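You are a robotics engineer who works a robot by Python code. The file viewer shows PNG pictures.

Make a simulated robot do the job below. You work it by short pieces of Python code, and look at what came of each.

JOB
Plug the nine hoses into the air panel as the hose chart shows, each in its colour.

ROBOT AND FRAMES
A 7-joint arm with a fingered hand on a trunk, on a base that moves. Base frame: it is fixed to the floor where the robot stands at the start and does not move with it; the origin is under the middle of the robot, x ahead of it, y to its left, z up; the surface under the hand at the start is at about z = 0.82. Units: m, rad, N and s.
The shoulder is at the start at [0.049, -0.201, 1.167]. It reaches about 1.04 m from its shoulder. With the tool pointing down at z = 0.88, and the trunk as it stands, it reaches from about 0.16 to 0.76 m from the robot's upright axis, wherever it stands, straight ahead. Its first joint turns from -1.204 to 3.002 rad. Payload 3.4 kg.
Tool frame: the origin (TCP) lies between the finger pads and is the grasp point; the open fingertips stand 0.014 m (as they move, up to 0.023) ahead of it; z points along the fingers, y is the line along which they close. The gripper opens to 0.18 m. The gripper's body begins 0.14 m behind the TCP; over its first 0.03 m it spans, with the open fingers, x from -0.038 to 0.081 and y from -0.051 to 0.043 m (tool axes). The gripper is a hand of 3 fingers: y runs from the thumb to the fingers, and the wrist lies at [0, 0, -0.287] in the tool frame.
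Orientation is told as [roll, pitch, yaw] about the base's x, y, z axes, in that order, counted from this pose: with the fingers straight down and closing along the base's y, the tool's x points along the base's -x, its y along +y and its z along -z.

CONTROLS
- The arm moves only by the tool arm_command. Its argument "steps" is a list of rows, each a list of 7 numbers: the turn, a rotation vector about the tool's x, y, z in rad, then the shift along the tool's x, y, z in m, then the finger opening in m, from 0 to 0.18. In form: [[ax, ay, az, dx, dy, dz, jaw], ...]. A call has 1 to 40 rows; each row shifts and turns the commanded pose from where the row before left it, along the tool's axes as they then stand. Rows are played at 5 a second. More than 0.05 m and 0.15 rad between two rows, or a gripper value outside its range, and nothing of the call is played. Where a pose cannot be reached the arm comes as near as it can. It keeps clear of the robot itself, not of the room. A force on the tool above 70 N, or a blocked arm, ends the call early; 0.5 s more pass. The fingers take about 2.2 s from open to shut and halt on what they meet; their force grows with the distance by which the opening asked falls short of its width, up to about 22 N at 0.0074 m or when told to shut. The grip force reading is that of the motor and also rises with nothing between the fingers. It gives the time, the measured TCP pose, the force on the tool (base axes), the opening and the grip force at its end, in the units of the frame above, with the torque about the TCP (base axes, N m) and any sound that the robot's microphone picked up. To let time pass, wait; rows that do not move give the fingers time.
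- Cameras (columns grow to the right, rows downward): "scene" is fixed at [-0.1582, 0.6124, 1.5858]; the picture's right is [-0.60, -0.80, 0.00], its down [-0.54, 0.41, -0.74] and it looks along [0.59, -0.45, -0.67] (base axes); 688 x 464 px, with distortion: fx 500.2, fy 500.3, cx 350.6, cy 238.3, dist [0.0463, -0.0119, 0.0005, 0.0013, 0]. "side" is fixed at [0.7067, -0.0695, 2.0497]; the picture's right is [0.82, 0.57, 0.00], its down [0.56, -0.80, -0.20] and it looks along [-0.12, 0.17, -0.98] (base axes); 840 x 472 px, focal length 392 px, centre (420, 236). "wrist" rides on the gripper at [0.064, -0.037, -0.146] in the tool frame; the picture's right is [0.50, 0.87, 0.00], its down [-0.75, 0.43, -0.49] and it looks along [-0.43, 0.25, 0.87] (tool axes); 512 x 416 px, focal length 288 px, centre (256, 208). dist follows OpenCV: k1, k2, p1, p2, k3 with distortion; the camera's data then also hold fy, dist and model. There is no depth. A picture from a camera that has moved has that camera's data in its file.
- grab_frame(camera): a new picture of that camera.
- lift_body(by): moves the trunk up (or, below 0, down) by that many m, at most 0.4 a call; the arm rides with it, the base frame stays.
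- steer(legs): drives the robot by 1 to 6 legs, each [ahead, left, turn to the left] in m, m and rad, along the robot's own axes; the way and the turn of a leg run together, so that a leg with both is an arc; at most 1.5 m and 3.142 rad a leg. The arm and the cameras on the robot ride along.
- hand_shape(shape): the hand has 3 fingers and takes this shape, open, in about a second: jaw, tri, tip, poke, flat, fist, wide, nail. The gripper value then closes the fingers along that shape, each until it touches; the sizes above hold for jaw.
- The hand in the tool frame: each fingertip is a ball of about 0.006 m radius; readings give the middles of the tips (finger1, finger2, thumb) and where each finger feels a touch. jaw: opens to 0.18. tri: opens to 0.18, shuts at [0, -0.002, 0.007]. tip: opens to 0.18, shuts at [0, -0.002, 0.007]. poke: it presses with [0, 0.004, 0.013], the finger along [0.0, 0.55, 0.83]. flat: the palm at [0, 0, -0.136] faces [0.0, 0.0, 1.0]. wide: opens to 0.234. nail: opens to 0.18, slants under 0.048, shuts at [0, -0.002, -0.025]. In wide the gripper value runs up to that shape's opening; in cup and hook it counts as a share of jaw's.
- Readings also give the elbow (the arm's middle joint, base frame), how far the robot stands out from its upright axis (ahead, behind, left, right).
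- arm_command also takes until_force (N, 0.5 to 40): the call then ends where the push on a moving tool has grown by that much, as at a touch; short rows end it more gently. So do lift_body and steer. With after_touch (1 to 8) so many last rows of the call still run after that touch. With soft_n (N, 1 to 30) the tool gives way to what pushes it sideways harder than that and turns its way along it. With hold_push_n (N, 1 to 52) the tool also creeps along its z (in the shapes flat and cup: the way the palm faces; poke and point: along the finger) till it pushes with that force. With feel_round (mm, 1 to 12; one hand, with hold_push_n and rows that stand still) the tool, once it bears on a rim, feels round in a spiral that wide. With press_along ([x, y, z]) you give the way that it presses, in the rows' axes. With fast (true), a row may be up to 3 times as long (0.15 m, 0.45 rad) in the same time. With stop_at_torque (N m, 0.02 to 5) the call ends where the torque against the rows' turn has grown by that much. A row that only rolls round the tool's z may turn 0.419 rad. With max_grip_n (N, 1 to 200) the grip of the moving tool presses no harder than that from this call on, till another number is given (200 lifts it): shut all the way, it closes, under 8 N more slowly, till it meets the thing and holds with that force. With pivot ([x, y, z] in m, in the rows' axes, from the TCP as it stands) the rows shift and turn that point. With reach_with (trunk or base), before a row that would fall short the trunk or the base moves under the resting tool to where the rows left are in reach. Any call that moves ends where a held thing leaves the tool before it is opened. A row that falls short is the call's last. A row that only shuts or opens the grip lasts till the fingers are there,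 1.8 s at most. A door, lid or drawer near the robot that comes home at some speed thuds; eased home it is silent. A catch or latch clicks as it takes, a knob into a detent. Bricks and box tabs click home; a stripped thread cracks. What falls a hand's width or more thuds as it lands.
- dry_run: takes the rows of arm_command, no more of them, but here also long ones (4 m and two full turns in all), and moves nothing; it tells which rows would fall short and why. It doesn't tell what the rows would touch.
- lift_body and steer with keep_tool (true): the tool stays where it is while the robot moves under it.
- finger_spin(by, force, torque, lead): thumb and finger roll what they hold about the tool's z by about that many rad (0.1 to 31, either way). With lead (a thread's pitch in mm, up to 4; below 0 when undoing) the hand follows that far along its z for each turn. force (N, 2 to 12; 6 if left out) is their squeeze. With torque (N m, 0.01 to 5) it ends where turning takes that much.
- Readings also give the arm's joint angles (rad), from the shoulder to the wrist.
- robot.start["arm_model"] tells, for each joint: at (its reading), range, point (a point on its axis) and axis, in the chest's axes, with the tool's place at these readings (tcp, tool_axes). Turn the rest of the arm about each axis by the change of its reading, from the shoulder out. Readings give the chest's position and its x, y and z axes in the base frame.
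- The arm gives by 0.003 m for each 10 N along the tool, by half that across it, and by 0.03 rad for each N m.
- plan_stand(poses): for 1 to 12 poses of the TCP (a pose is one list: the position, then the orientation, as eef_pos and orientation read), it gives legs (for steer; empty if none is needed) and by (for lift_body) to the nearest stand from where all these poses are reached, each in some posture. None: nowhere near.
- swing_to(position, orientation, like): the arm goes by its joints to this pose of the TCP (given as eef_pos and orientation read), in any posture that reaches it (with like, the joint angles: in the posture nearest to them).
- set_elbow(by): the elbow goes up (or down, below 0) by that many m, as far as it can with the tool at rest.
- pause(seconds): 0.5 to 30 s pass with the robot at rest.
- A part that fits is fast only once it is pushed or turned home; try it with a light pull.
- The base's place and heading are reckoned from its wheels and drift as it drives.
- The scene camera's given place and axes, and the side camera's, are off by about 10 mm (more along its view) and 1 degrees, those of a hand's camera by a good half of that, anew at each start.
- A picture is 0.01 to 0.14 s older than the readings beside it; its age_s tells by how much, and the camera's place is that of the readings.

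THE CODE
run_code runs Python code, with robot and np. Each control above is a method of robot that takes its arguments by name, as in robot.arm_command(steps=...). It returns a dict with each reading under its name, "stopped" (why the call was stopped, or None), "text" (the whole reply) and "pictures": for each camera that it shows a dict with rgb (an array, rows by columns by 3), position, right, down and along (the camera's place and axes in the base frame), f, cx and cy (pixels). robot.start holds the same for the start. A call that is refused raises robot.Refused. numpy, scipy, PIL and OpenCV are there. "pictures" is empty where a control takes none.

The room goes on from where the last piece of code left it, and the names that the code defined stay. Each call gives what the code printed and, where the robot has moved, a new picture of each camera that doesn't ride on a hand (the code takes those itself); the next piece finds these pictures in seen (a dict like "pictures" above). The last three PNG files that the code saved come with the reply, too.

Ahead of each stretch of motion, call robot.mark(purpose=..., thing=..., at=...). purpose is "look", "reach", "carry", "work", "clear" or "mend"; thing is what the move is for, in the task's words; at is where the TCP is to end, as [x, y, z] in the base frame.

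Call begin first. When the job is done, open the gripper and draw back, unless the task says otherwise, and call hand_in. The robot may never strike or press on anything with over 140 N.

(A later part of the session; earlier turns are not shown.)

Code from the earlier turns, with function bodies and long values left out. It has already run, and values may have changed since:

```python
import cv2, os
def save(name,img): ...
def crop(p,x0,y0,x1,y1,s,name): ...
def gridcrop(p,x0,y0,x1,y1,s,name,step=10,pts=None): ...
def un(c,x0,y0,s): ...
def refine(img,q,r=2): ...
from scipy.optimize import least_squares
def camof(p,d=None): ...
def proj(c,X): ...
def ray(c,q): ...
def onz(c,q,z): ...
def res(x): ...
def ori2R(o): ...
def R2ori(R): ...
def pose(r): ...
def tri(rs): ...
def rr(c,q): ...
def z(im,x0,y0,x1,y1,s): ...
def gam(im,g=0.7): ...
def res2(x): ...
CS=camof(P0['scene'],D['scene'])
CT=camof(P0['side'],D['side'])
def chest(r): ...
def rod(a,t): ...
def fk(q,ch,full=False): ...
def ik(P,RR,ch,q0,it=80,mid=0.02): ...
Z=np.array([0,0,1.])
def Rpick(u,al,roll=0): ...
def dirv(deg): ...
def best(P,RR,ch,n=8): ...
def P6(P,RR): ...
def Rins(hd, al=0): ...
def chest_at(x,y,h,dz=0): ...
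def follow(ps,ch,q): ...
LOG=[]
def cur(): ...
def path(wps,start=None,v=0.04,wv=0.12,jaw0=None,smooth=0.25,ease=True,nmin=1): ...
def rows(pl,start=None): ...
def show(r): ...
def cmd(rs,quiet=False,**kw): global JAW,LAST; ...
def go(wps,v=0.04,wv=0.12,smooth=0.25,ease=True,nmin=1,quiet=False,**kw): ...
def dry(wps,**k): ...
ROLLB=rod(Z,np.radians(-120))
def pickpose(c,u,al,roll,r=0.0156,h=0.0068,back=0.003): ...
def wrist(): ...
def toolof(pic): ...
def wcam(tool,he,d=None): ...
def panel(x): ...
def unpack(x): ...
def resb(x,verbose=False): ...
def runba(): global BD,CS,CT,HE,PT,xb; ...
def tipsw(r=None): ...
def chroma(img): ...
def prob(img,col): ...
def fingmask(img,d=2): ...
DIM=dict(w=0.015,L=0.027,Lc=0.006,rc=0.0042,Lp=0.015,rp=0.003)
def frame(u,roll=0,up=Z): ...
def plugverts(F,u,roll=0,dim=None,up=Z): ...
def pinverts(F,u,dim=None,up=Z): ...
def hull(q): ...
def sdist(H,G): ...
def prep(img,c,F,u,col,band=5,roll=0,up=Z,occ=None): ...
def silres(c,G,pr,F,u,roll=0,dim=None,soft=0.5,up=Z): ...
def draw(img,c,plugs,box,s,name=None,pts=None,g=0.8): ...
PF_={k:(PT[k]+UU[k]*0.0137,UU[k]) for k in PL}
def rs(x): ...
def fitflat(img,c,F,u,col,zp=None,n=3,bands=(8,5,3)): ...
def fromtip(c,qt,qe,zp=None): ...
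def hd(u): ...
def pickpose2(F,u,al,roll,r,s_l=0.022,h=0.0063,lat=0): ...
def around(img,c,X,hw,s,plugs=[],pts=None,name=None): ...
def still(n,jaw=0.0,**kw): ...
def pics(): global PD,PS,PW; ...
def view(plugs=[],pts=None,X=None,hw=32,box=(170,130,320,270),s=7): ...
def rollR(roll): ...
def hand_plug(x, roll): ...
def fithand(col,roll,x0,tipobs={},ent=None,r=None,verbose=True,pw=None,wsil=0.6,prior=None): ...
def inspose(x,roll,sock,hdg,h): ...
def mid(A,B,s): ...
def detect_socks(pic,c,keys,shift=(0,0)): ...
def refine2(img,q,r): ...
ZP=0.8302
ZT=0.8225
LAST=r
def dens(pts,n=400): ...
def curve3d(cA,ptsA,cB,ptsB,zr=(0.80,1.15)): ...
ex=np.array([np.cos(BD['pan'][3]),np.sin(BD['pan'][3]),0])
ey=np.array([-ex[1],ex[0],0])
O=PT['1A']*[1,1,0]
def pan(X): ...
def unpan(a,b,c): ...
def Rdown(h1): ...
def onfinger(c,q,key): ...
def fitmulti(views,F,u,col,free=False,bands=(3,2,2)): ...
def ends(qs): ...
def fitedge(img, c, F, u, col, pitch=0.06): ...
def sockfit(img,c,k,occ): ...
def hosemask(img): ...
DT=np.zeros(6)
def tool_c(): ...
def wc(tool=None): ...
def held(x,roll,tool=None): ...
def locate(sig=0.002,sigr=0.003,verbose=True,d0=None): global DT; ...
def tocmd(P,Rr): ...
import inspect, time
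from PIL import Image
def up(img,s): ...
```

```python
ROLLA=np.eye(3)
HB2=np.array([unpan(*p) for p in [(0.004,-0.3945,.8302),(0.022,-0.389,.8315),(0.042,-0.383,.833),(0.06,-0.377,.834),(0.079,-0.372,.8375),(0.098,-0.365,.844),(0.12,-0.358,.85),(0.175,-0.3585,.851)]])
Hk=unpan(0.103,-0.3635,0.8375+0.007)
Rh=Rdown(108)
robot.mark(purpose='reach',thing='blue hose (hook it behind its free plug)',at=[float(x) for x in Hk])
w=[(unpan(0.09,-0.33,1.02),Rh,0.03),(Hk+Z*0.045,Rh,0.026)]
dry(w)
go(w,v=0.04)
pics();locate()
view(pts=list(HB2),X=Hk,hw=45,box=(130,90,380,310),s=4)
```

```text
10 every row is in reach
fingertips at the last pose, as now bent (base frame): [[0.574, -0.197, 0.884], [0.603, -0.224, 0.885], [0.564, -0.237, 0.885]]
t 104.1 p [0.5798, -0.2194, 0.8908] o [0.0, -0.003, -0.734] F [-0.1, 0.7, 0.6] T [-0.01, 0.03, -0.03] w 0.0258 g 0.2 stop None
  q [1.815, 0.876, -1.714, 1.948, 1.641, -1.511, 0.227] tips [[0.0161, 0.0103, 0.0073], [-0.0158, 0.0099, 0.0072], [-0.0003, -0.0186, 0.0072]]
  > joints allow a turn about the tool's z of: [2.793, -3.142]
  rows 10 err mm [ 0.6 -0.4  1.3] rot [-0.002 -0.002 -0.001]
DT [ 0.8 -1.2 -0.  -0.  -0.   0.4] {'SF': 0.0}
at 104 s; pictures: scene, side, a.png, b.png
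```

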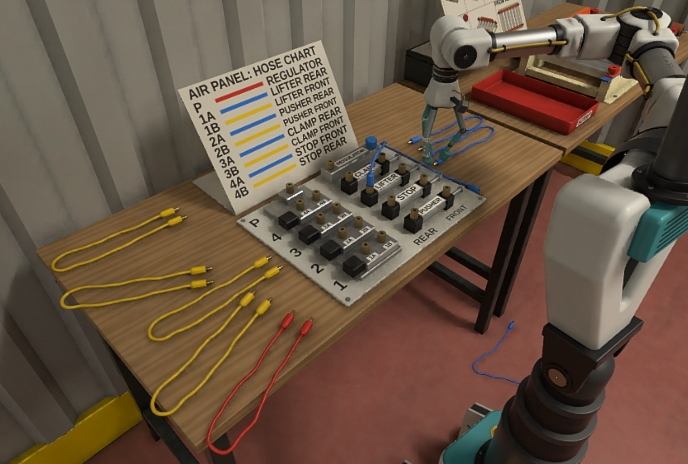

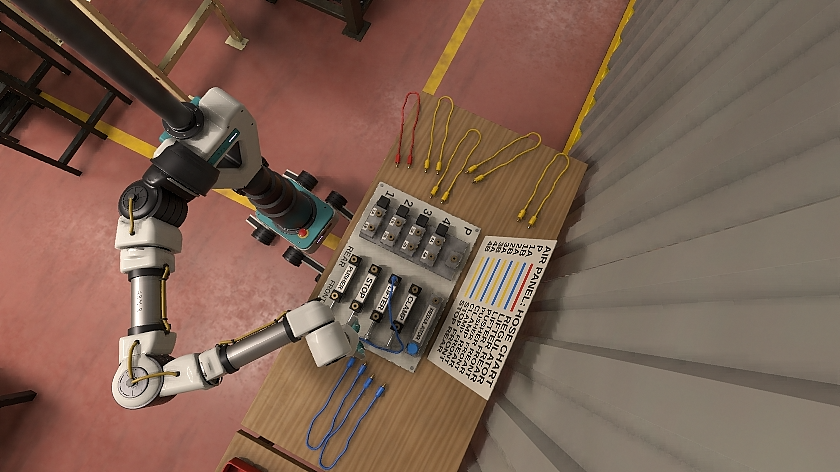

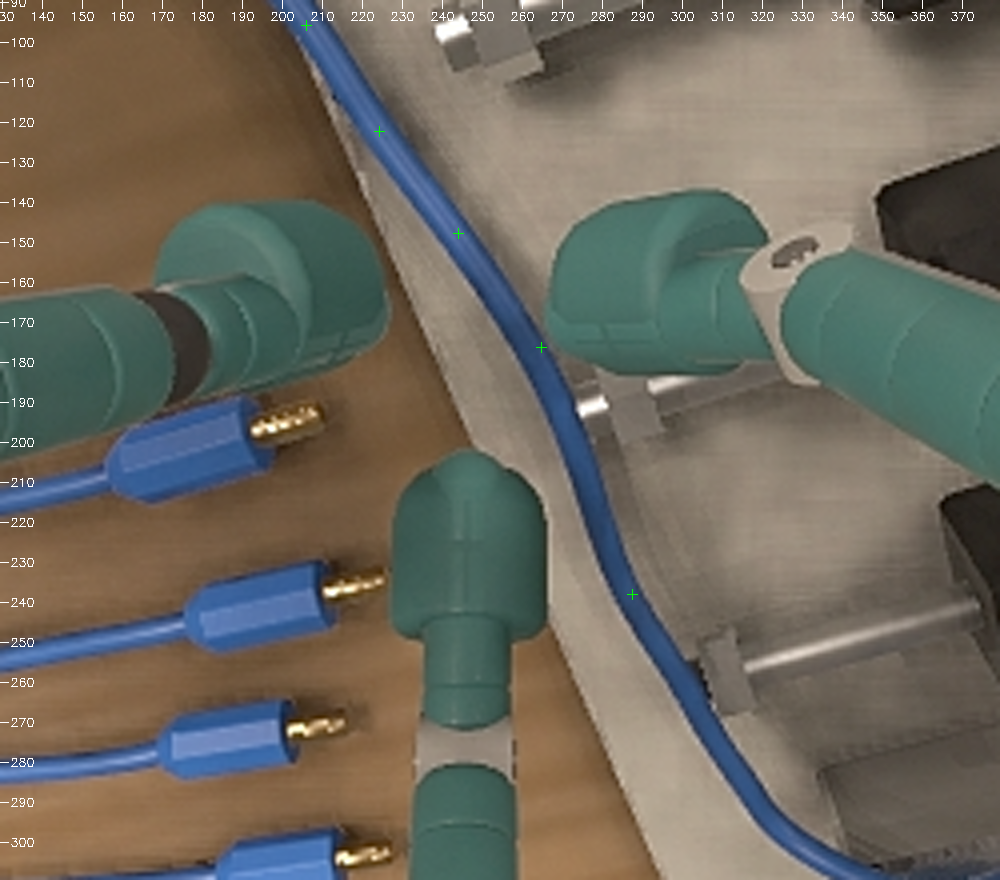

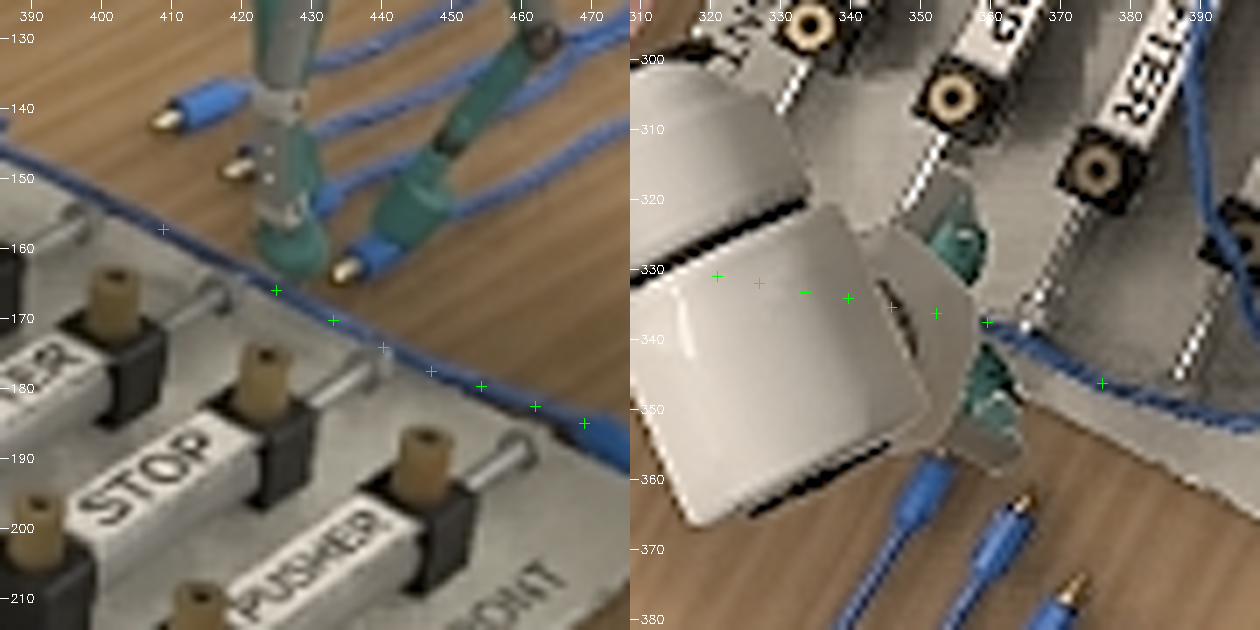

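```python
Hk=unpan(0.105,-0.3625,0.8368+0.007)
P,Rr=tocmd(Hk,Rh)
go([(P,Rr,0.024)],v=0.025)
print(pan(tipsw()).round(4))
still(2,0.0,max_grip_n=6)
robot.mark(purpose='carry',thing='blue hose (free plug to the front edge)',at=[float(x) for x in unpan(-0.05,-0.385,0.90)])
go([(unpan(0.10,-0.365,0.885),Rh,0.0),(unpan(0.05,-0.375,0.91),Rh,0.0),(unpan(-0.05,-0.385,0.90),Rh,0.0)],v=0.025)
pics()
view(X=cur()[0],hw=70,box=(60,20,440,340),s=3)
```

```text
t 105.6 p [0.5809, -0.2159, 0.8449] o [0.0, -0.003, -0.734] F [-0.9, -0.3, 1.4] T [-0.03, 0.0, 0.0] w 0.0245 g 0.0 stop None
  q [1.738, 0.867, -1.738, 1.946, 1.564, -1.45, 0.239] tips [[0.0167, 0.0103, 0.0071], [-0.0158, 0.0099, 0.0072], [0.0, -0.0175, 0.0074]]
  > joints allow a turn about the tool's z of: [2.793, -3.142]
  rows 4 err mm [0.7 0.6 1.1] rot [-0.002 -0.002 -0.001]
[[ 0.1025 -0.3412  0.8377]
 [ 0.1229 -0.3666  0.8377]
 [ 0.0917 -0.3718  0.8375]]
t 106.6 p [0.5807, -0.2159, 0.8453] o [-0.001, -0.003, -0.734] F [-0.3, -0.9, 1.9] T [-0.02, 0.04, -0.01] w 0.0 g 0.0 stop None
  q [1.738, 0.866, -1.738, 1.944, 1.564, -1.452, 0.239] tips [[0.007, 0.0051, 0.0079], [-0.0064, 0.0036, 0.0064], [-0.0002, -0.0079, 0.0082]]
  > mean force: [-0.8, -0.8, 1.87]
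  > joints allow a turn about the tool's z of: [2.793, -3.142]
t 109.3 p [0.4317, -0.264, 0.8996] o [0.003, 0.005, -0.737] F [-0.2, -0.3, 0.3] T [0.04, 0.02, 0.04] w 0.0 g 5.8 stop None
  q [1.831, 1.227, -1.681, 2.423, 1.641, -1.559, 0.356] tips [[0.0027, 0.0019, 0.0083], [-0.0034, 0.0011, 0.0085], [0.0008, -0.0051, 0.0072]]
  > joints allow a turn about the tool's z of: [2.618, -3.316]
  rows 10 err mm [ 0.7 -1.3 -0.4] rot [ 0.006  0.002 -0.004]
at 109 s; pictures: scene, side, a.png, b.png
```

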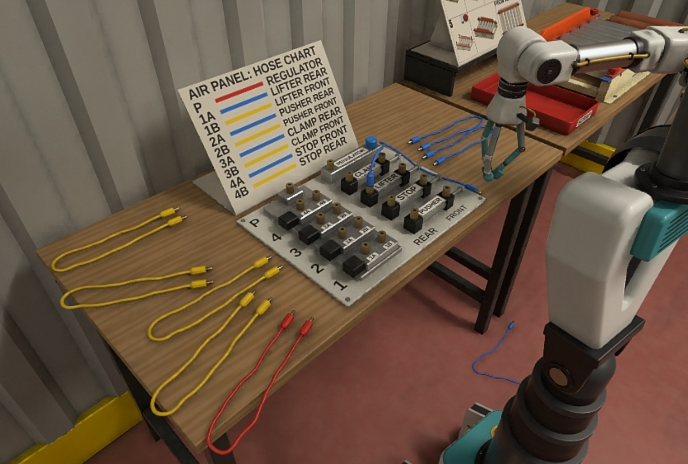

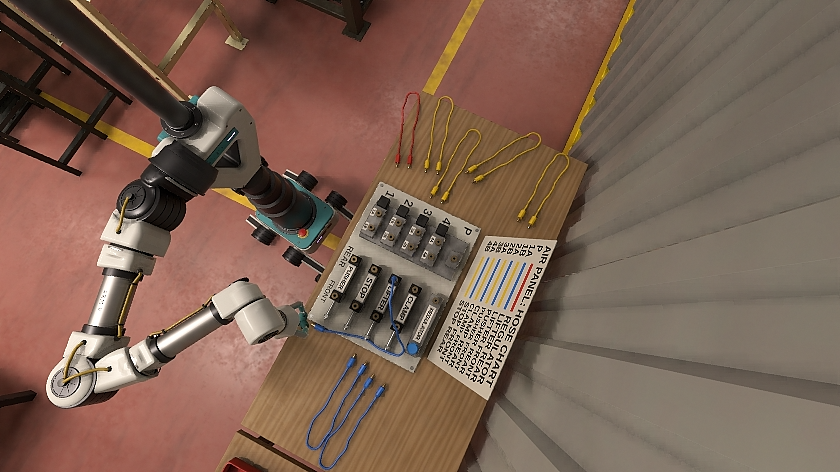

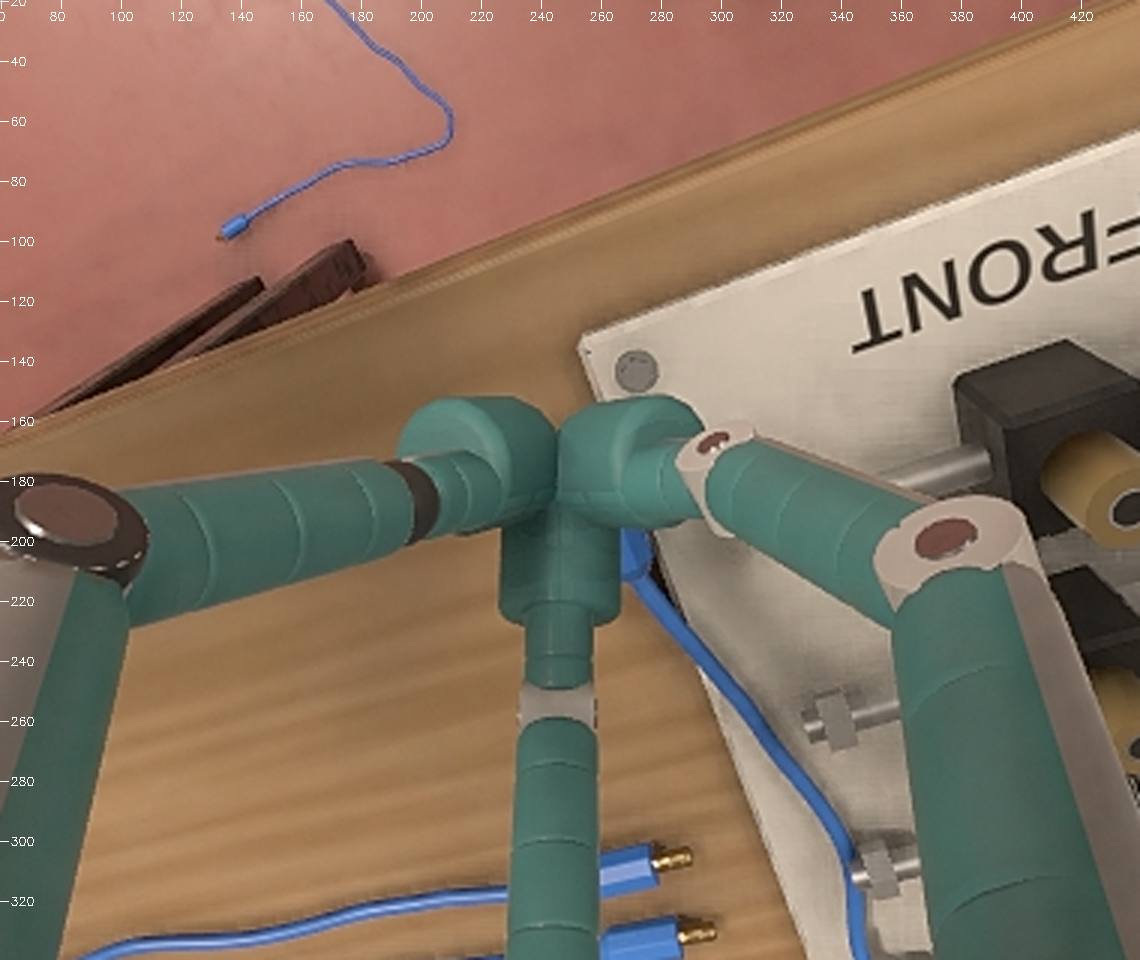

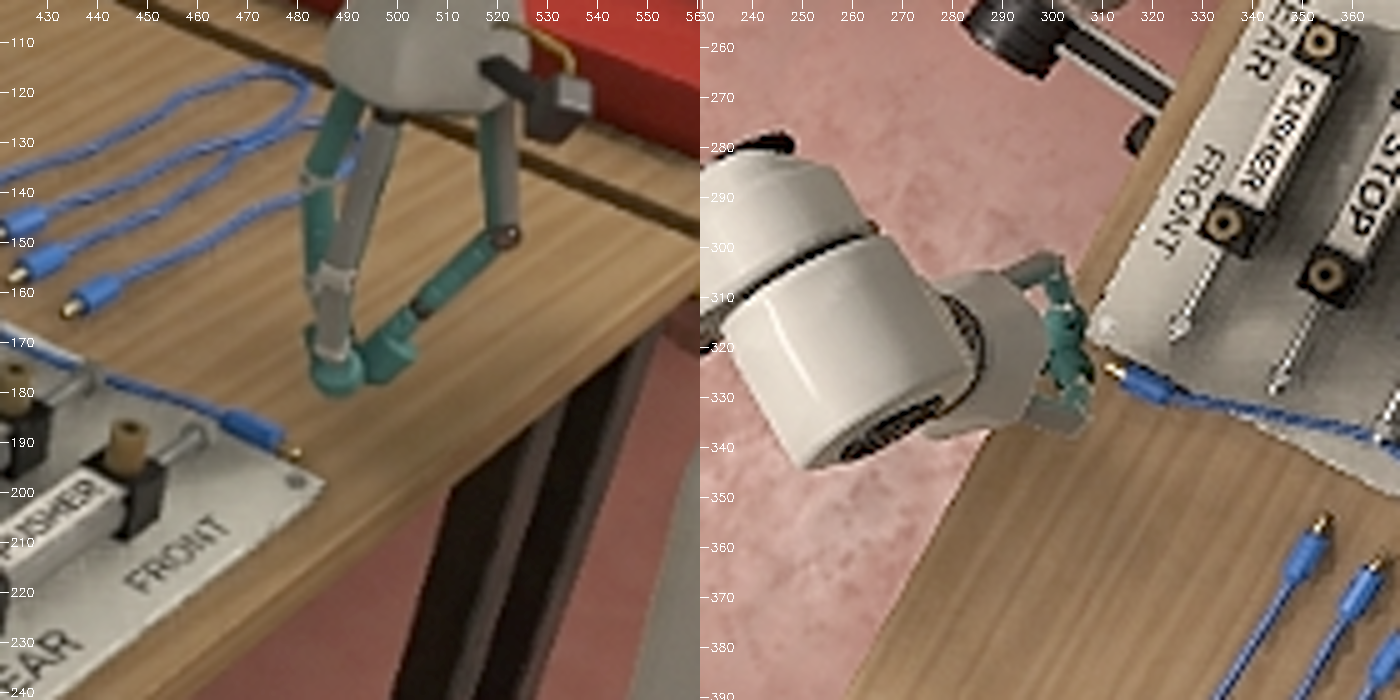

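```python
locate()
def hosepts(img,col,box):
    x0,y0,x1,y1=box;p=prob(img,col);m=np.zeros_like(p);m[y0:y1,x0:x1]=p[y0:y1,x0:x1];return m
def samp(im,Q): return cv2.remap(im.astype(np.float32),Q[...,0].astype(np.float32),Q[...,1].astype(np.float32),cv2.INTER_LINEAR)
def slices(col,xs,yr,zr,axis=0,cams=None):
    cams=cams or [(CS,PS['rgb']),(CT,PD['rgb']),(wc(),PW['rgb'])]
    pr=[cv2.GaussianBlur(prob(im,col).astype(np.float32),(0,0),0.7 if i<2 else 1.5) for i,(c,im) in enumerate(cams)]
    for x in xs:
        Y,Zz=np.meshgrid(np.arange(*yr,0.0005),np.arange(*zr,0.0005))
        X=O+(ex*x+ey*Y[...,None] if axis==0 else ey*x+ex*Y[...,None])+Z*Zz[...,None]
        V=[samp(p,proj(c,X)) for p,(c,im) in zip(pr,cams)]
        S=np.prod([v+0.05 for v in V],0);i=np.unravel_index(S.argmax(),S.shape)
        print(round(x,3),Y[i].round(4),Zz[i].round(4),[round(float(v[i]),2) for v in V])
slices('B',np.arange(-0.03,0.24,0.015),(-0.402,-0.33),(0.822,0.88))
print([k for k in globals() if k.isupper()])
save('c.png',up(PW['rgb'],2))
```

```text
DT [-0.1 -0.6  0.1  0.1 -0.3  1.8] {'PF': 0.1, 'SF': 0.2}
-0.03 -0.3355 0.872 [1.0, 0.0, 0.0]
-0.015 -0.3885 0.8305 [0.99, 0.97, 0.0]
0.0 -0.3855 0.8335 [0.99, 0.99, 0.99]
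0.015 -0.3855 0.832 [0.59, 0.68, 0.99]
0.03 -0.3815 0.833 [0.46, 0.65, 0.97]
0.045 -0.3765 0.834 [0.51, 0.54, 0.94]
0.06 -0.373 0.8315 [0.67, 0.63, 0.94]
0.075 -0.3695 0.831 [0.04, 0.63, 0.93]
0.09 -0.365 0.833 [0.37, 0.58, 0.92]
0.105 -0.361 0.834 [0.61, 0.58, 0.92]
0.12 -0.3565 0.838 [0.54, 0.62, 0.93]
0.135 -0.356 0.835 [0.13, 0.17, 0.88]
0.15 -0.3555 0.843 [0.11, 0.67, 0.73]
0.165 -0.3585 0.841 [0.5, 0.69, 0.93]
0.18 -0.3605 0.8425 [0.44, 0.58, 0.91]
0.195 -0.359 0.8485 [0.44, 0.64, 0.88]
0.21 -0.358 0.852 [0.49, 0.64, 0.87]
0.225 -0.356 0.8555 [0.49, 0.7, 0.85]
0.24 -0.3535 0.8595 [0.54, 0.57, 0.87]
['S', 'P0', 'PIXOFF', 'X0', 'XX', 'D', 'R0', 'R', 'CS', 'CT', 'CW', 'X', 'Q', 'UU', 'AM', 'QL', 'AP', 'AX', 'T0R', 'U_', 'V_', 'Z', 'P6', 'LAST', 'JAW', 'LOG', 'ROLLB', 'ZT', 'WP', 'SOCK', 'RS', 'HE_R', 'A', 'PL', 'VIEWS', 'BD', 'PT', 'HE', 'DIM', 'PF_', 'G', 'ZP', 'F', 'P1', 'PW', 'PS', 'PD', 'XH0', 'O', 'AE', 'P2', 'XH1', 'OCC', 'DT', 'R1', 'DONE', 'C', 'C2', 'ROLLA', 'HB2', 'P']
at 109 s; pictures: c.png
```

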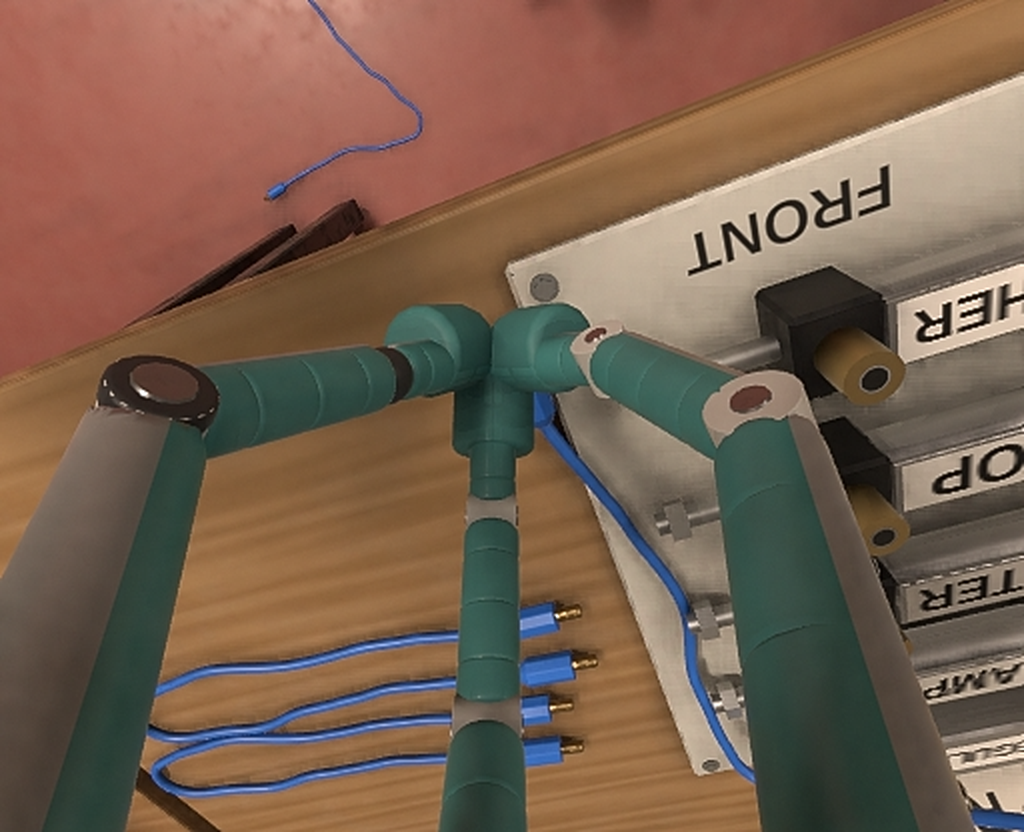

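```python
def balls(P,Rr,w):
    r=w/2+0.006;an=np.radians([30,150,270]);return P+np.stack([r*np.cos(an),r*np.sin(an),0.007+0*an],1)@Rr.T
def pdir(a): return dirv(a+hd(ex))
def fitmulti(F,u,col,cams,zp=None,free=False,bands=((4,1.0),(3,0.6),(2.5,0.5)),verbose=True):
    """fit a plug in several pictures; free: height and pitch too"""
    zp=ZP if zp is None else zp
    x0=np.array([F[0],F[1],np.arctan2(u[1],u[0]),F[2] if free else zp,np.arcsin(u[2]) if free else 0]);x=x0.copy()
    mk=lambda x:(np.array([x[0],x[1],x[3]]),np.array([np.cos(x[2])*np.cos(x[4]),np.sin(x[2])*np.cos(x[4]),np.sin(x[4])]))
    for b,soft in bands:
        dat=[]
        for c,im,k in cams:
            F_,u_=mk(x);upv=Z if abs(u_[2])<0.8 else np.array([1.,0,0])
            G,pr=prep(im,c,F_,u_,col,band=b*(1.5 if k=='w' else 0.7),up=upv,occ=fingmask(im,1));dat.append((c,G,pr,upv,k))
        def f(y):
            return np.concatenate([silres(c,G,pr,*mk(y),soft=soft,up=upv)/0.4 for c,G,pr,upv,k in dat]+[(y-x0)/([.01,.01,.5,.01,.4] if free else [.01,.01,.5,1e-5,1e-4])])
        s=least_squares(f,x,loss='soft_l1',x_scale=[.001,.001,.05,.001,.05]);x=s.x
    F,u=mk(x)
    if verbose: print('F',pan(F).round(4),'hdg(panel)',round(hd(u)-hd(ex),1),'pitch',round(np.degrees(x[4]),1),'rms',[(k,len(G),round(float(np.sqrt(np.mean(silres(c,G,pr,F,u,up=upv)**2))),2) if len(G) else None) for c,G,pr,upv,k in dat])
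    return F,u
def C3(which='swd'): return [x for x in [(CS,PS['rgb'],'s'),(wc(),PW['rgb'],'w'),(CT,PD['rgb'],'d')] if x[2] in which]
F,u=fitmulti(unpan(-0.026,-0.388,ZP),pdir(180),'B',C3())
view([(F,u)],X=F,hw=25)
a55=np.radians(55)
Rg=Rpick(pdir(150),a55)@ROLLB
b=balls(np.zeros(3),Rg,0.034);print(pan(b+O).round(4))
iA=int(np.argmax([-1,b[1]@ey,b[2]@ey]))
PA=unpan(-0.004,-0.371,0.8365)-b[iA];PB=unpan(-0.008,-0.399,0.8305)-b[iA]
dry([(PA+Z*0.02,Rg,0.034),(PA,Rg,0.034),(PB,Rg,0.034)])
for hdg,a_ in ((180,50),(160,47),(145,47),(105,32)):
    print(hdg,a_,follow([cur(),(PA,Rg),pickpose2(F-ey*0.01,pdir(hdg),np.radians(a_),ROLLB,0.018)],chest(LAST),LAST['joint angles']))
```

```text
F [-0.0193 -0.3882  0.8302] hdg(panel) -179.9 pitch -0.0 rms [('s', 106, 0.22), ('w', 104, 0.16), ('d', 91, 0.16)]
[[-0.0198  0.0114  0.0075]
 [ 0.0146  0.0145 -0.0123]
 [-0.0053 -0.0199 -0.0123]]
13 every row is in reach
fingertips at the last pose, as now bent (base frame): [[0.455, -0.283, 0.838], [0.46, -0.282, 0.835], [0.458, -0.291, 0.835]]
180 50 [(array([ 1.89,  0.87, -2.03,  1.68,  2.24, -1.57, -1.05]), np.float64(0.0), np.float64(0.25), array([ 0.31, -0.48,  1.22])), (array([ 1.87,  0.6 , -2.13,  1.49,  2.19, -1.73, -1.51]), np.float64(0.0), np.float64(0.27), array([ 0.38, -0.4 ,  1.22]))]
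160 47 [(array([ 1.89,  0.87, -2.03,  1.68,  2.24, -1.57, -1.05]), np.float64(0.0), np.float64(0.25), array([ 0.31, -0.48,  1.22])), (array([ 1.82,  0.69, -2.07,  1.37,  2.31, -1.75, -1.33]), np.float64(0.0), np.float64(0.26), array([ 0.36, -0.43,  1.2 ]))]
145 47 [(array([ 1.89,  0.87, -2.03,  1.68,  2.24, -1.57, -1.05]), np.float64(0.0), np.float64(0.25), array([ 0.31, -0.48,  1.22])), (array([ 1.8 ,  0.81, -2.02,  1.4 ,  2.35, -1.69, -1.15]), np.float64(0.0), np.float64(0.32), array([ 0.33, -0.46,  1.19]))]
105 32 [(array([ 1.89,  0.87, -2.03,  1.68,  2.24, -1.57, -1.05]), np.float64(0.0), np.float64(0.25), array([ 0.31, -0.48,  1.22])), (array([ 1.45,  1.15, -1.59,  1.42,  2.51, -1.56, -0.78]), np.float64(0.0), np.float64(0.35), array([ 0.23, -0.54,  1.13]))]
at 109 s; pictures: scene, side, a.png, b.png
```

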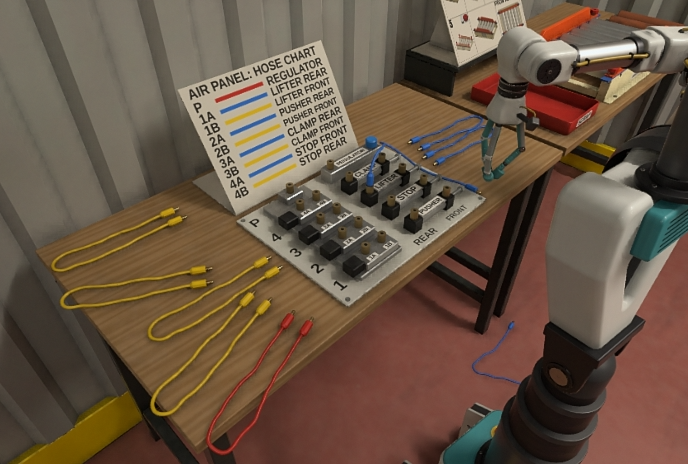

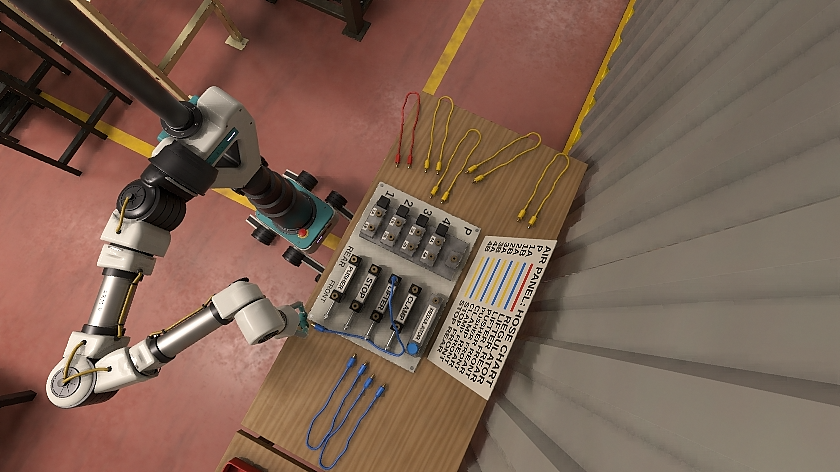

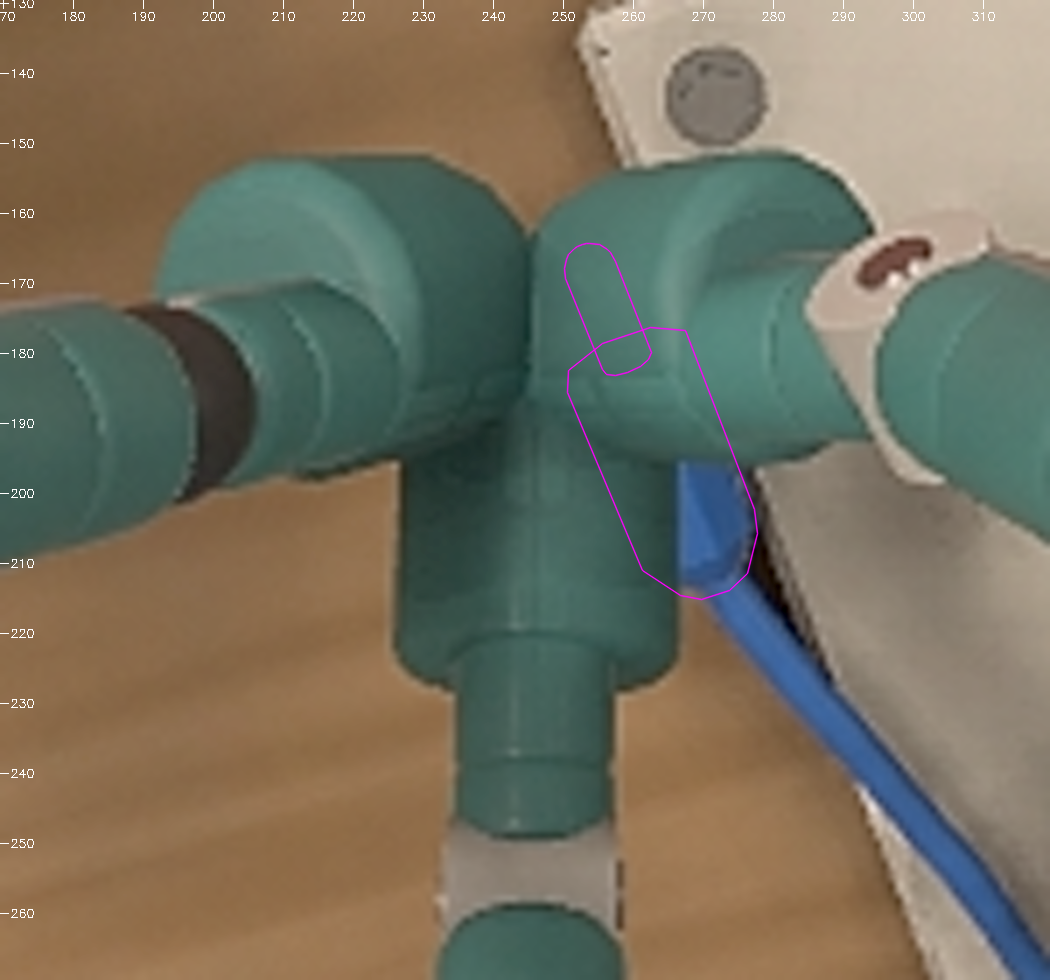

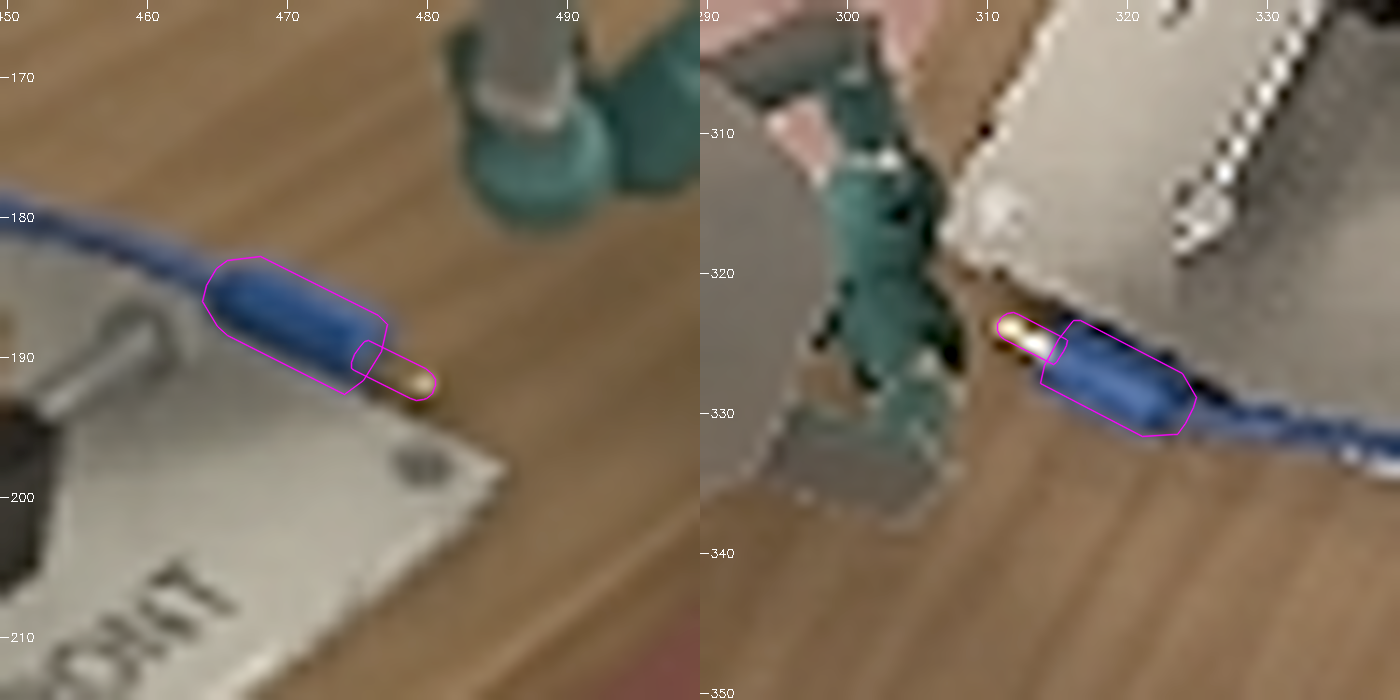

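```python
DT[:]=[0.0003,-0.0008,0,0,0,0.0005]
PA=unpan(0.002,-0.3715,0.8362)-b[iA];PM=unpan(0.0,-0.387,0.8355)-b[iA];PB=unpan(-0.004,-0.401,0.8305)-b[iA]
robot.mark(purpose='reach',thing='free plug of the blue hose',at=[float(x) for x in PB])
go([(tocmd(PA,Rg)[0]+Z*0.025,Rg,0.034),(tocmd(PA,Rg)[0],Rg,0.034)],v=0.025,max_grip_n=6)
print(pan(tipsw()).round(4))
go([(tocmd(PM,Rg)[0],Rg,0.034),(tocmd(PB,Rg)[0],Rg,0.033)],v=0.01)
print(pan(tipsw()).round(4))
pics();locate()
F,u=fitmulti(unpan(-0.024,-0.397,ZP),pdir(150),'B',C3(),bands=((7,1.5),(4,1.0),(3,0.6),(2.5,0.5)))
view([(F,u)],X=F,hw=35,box=(150,100,350,300),s=5)
```

```text
t 112.4 p [0.4674, -0.2567, 0.8484] o [0.335, 0.522, 0.239] F [-0.2, -0.4, 0.0] T [0.03, 0.01, 0.03] w 0.0324 g 0.0 stop None
  q [1.639, 0.927, -1.66, 1.689, 2.091, -1.726, -0.939] tips [[0.02, 0.0106, 0.0079], [-0.0198, 0.0125, 0.0071], [-0.0005, -0.0233, 0.0072]]
  > joints allow a turn about the tool's z of: [4.189, -2.094]
  rows 12 err mm [-0.4  0.8 -0.1] rot [-0.002  0.002  0.003]
[[-0.0335 -0.3736  0.8549]
 [ 0.0014 -0.3688  0.8363]
 [-0.018  -0.4046  0.8356]]
t 113.9 p [0.466, -0.2875, 0.8433] o [0.335, 0.522, 0.238] F [-0.1, 0.1, -0.6] T [0.0, 0.0, -0.01] w 0.0324 g 0.0 stop None
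  q [1.623, 0.965, -1.655, 1.665, 2.068, -1.751, -0.997] tips [[0.0201, 0.0121, 0.008], [-0.0198, 0.0117, 0.0072], [-0.0005, -0.0233, 0.0072]]
  > joints allow a turn about the tool's z of: [4.363, -2.094]
  rows 6 err mm [-0.2  0.   0.5] rot [-0.002  0.002  0.002]
[[-0.0394 -0.4024  0.8502]
 [-0.0046 -0.3999  0.8309]
 [-0.0239 -0.4348  0.8305]]
DT [ 0.3 -0.6  0.1  0.  -0.   0.5] {'SF': 0.0}
F [-0.0178 -0.4185  0.8302] hdg(panel) -163.9 pitch 0.0 rms [('s', 66, 0.16), ('w', 914, 0.1), ('d', 69, 0.15)]
at 114 s; pictures: scene, side, a.png, b.png
```

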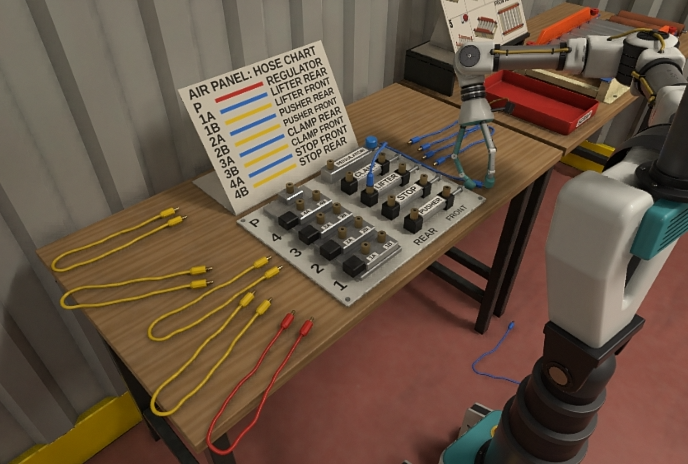

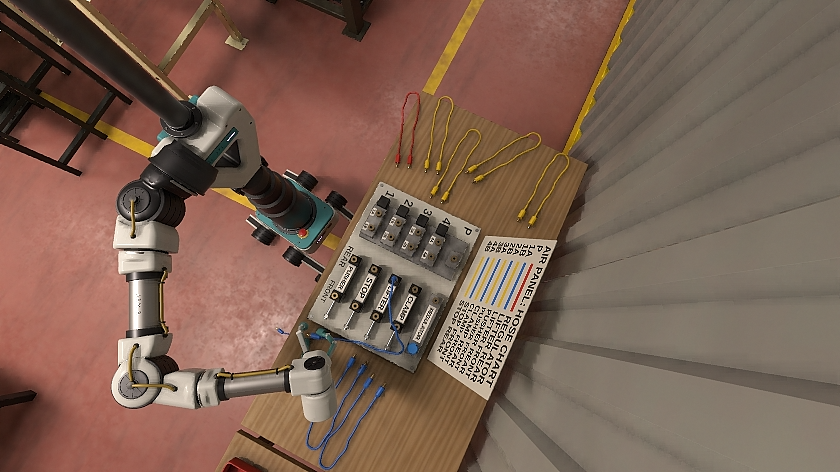

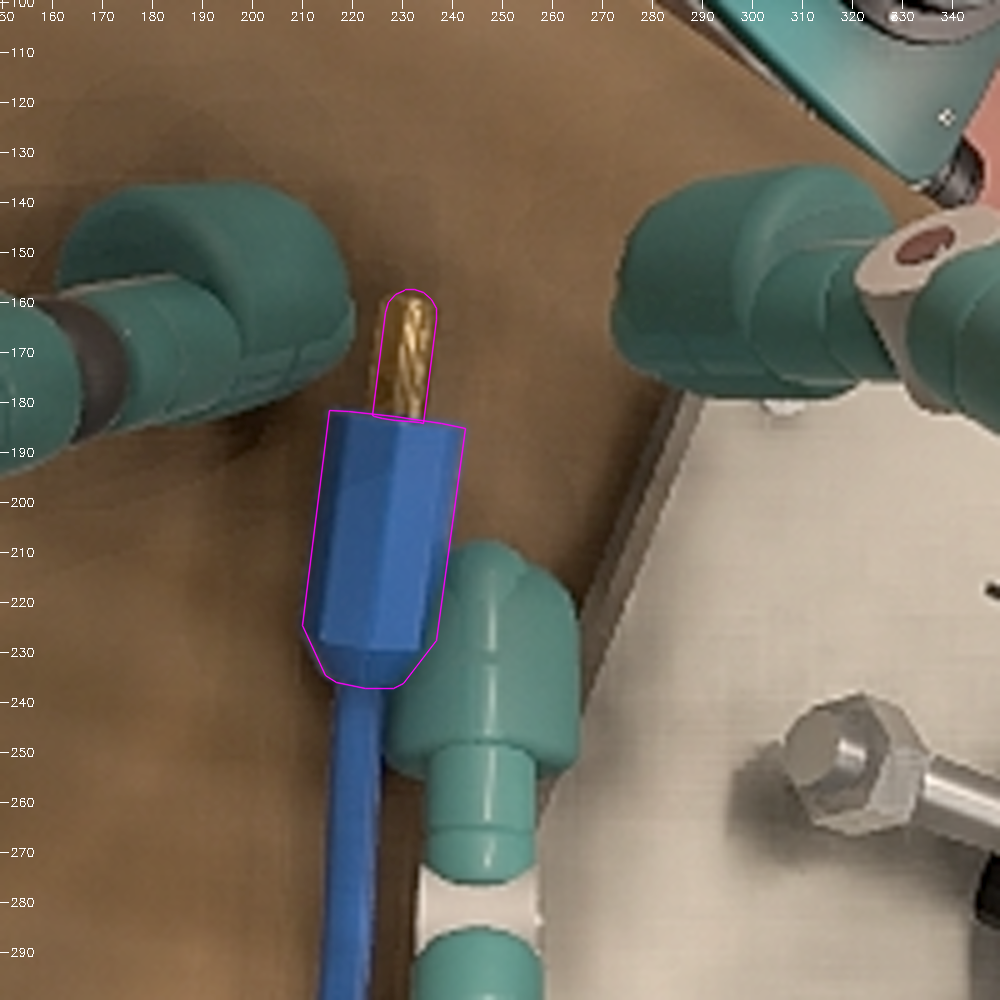

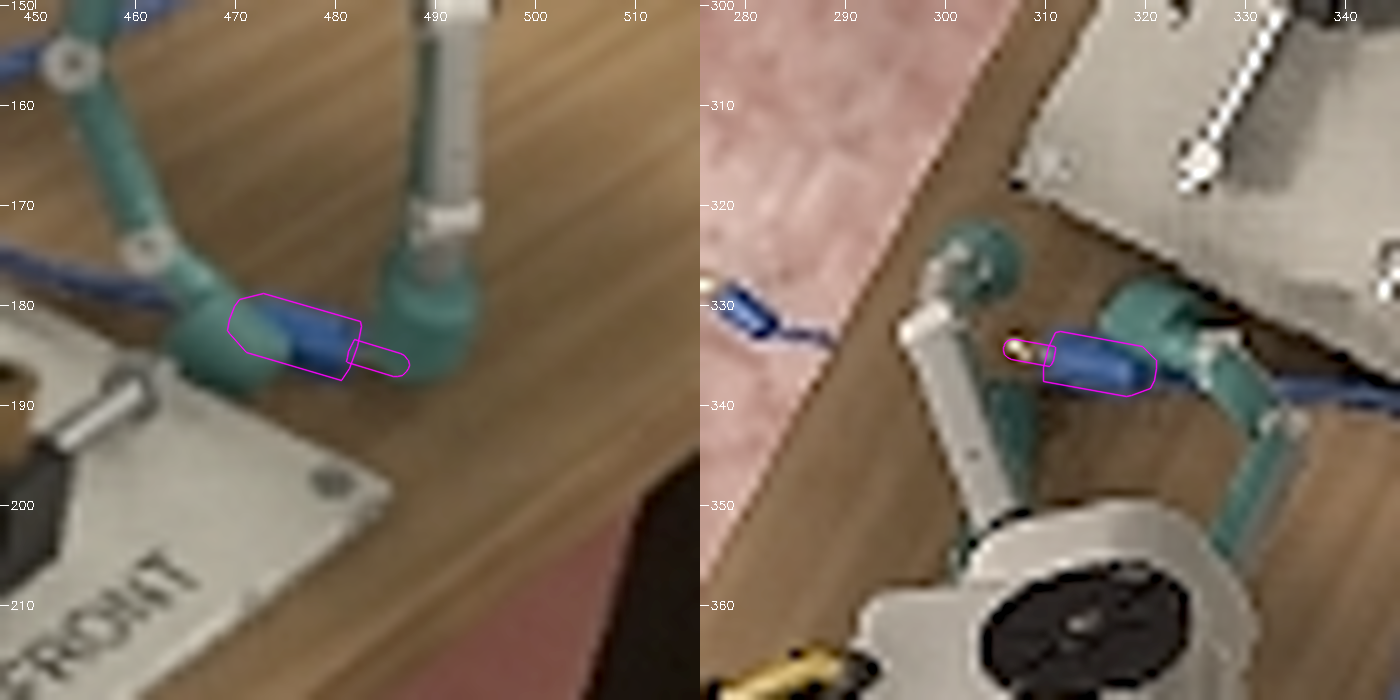

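```python
PF_['B2a']=(F,u)
a52=np.radians(52)
uh=pdir(192)
P1,R1=pickpose2(F,uh,a52,ROLLB,0.0215,s_l=0.018,h=0.0085)
Pe,Re=pickpose2(unpan(-0.145,-0.415,ZP),pdir(182),np.radians(56),ROLLB,0.015,s_l=0.018,h=0.0)
print(follow([cur(),(P1,R1),(Pe,Re)],chest(LAST),LAST['joint angles']))
Pm,Rm=mid(cur(),(P1,R1),0.5)
w=[(Pm+Z*0.004,Rm,0.033),tocmd(P1,R1)+(0.031,)]
# clearance of the balls from the plug on the way
for p_,R_,j in path(w,v=0.02,wv=0.12):
    bb=balls(p_,R_,j);s_=np.clip((F-bb)@u,-0.015,0.031);print((np.linalg.norm(F-np.outer(s_,u)-bb,axis=1)*1000).round(1),(s_*1000).round(0),pan(bb)[1].round(3))
dry(w+[(Pe,Re,0.02)])
```

```text
[(array([ 1.91,  0.62, -2.15,  1.6 ,  2.09, -1.73, -1.62]), np.float64(0.0), np.float64(0.28), array([ 0.37, -0.41,  1.23])), (array([ 1.93,  1.01, -2.09,  2.1 ,  1.99, -1.64, -1.28]), np.float64(0.0), np.float64(0.33), array([ 0.27, -0.51,  1.21]))]
Traceback (most recent call last):
  File "code68", line 8, in <module>
    Pm,Rm=mid(cur(),(P1,R1),0.5)
          ~~~^^^^^^^^^^^^^^^^^^^
  File "code30", line 7, in mid
    def mid(A,B,s): return Slerp([0,1],Rot.from_matrix([A,B]))(s).as_matrix()
                                       ~~~~~~~~~~~~~~~^^^^^^^
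ValueError: setting an array element with a sequence. The requested array has an inhomogeneous shape after 3 dimensions. The detected shape was (2, 2, 3) + inhomogeneous part.
at 114 s; pictures: none, as the robot has not moved
```

```python
Pm,Rm=(cur()[0]+P1)/2,mid(cur()[1],R1,0.5)
w=[(Pm+Z*0.003,Rm,0.033),tocmd(P1,R1)+(0.031,)]
mn=1
for p_,R_,j in path(w,v=0.02,wv=0.12):
    bb=balls(p_,R_,j);s_=np.clip((F-bb)@u,-0.015,0.031);dd=np.linalg.norm(F-np.outer(s_,u)-bb,axis=1);print((dd*1000).round(1),(s_*1000).round(0),pan(bb)[1].round(3));mn=min(mn,dd.min())
assert mn>0.0125
go(w,v=0.02,wv=0.12)
pics();locate()
F,u=fitmulti(F,u,'B',C3())
print(pan(tipsw()).round(4))
view([(F,u)],X=F,hw=35,box=(150,100,350,300),s=4)
```

```text
[28.2 14.4 14. ] [-15.  18.  -9.] [-0.005 -0.4    0.831]
[27.5 15.3 15.4] [-15.  18.  -6.] [-0.004 -0.399  0.832]
[26.8 16.3 16.9] [-14.  19.  -2.] [-0.004 -0.398  0.833]
[26.  17.2 18.1] [-14.  19.   2.] [-0.004 -0.397  0.833]
[24.8 17.7 18.8] [-12.  20.   6.] [-0.004 -0.396  0.833]
[23.2 18.  19.1] [-11.  19.   9.] [-0.004 -0.396  0.832]
[21.7 18.1 19.2] [-9. 19. 13.] [-0.004 -0.396  0.832]
[20.9 18.1 19.2] [-8. 19. 15.] [-0.004 -0.396  0.831]
[20.6 18.  19.2] [-7. 19. 17.] [-0.004 -0.396  0.831]
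t 116.3 p [0.4818, -0.285, 0.8438] o [0.371, 0.56, 0.985] F [0.0, 0.0, -0.3] T [0.0, -0.03, 0.01] w 0.0312 g 0.0 stop None
  q [1.798, 0.691, -1.96, 1.628, 1.993, -1.833, -1.552] tips [[0.0183, 0.011, 0.0083], [-0.0198, 0.0117, 0.0072], [0.0, -0.0214, 0.0077]]
  > joints allow a turn about the tool's z of: [4.712, -1.396]
  rows 9 err mm [1.4 0.7 0.8] rot [ 0.001 -0.002 -0.002]
DT [ 0.9 -4.3 -4.3 -0.5 -0.   0.4] {'PF': 0.1}
F [-0.0141 -0.4223  0.8302] hdg(panel) -159.5 pitch 0.0 rms [('s', 46, 0.27), ('w', 1049, 0.22), ('d', 95, 0.55)]
[[-0.0245 -0.4186  0.8503]
 [-0.0027 -0.394   0.8312]
 [ 0.0045 -0.4319  0.8311]]
at 116 s; pictures: scene, side, a.png, b.png
```

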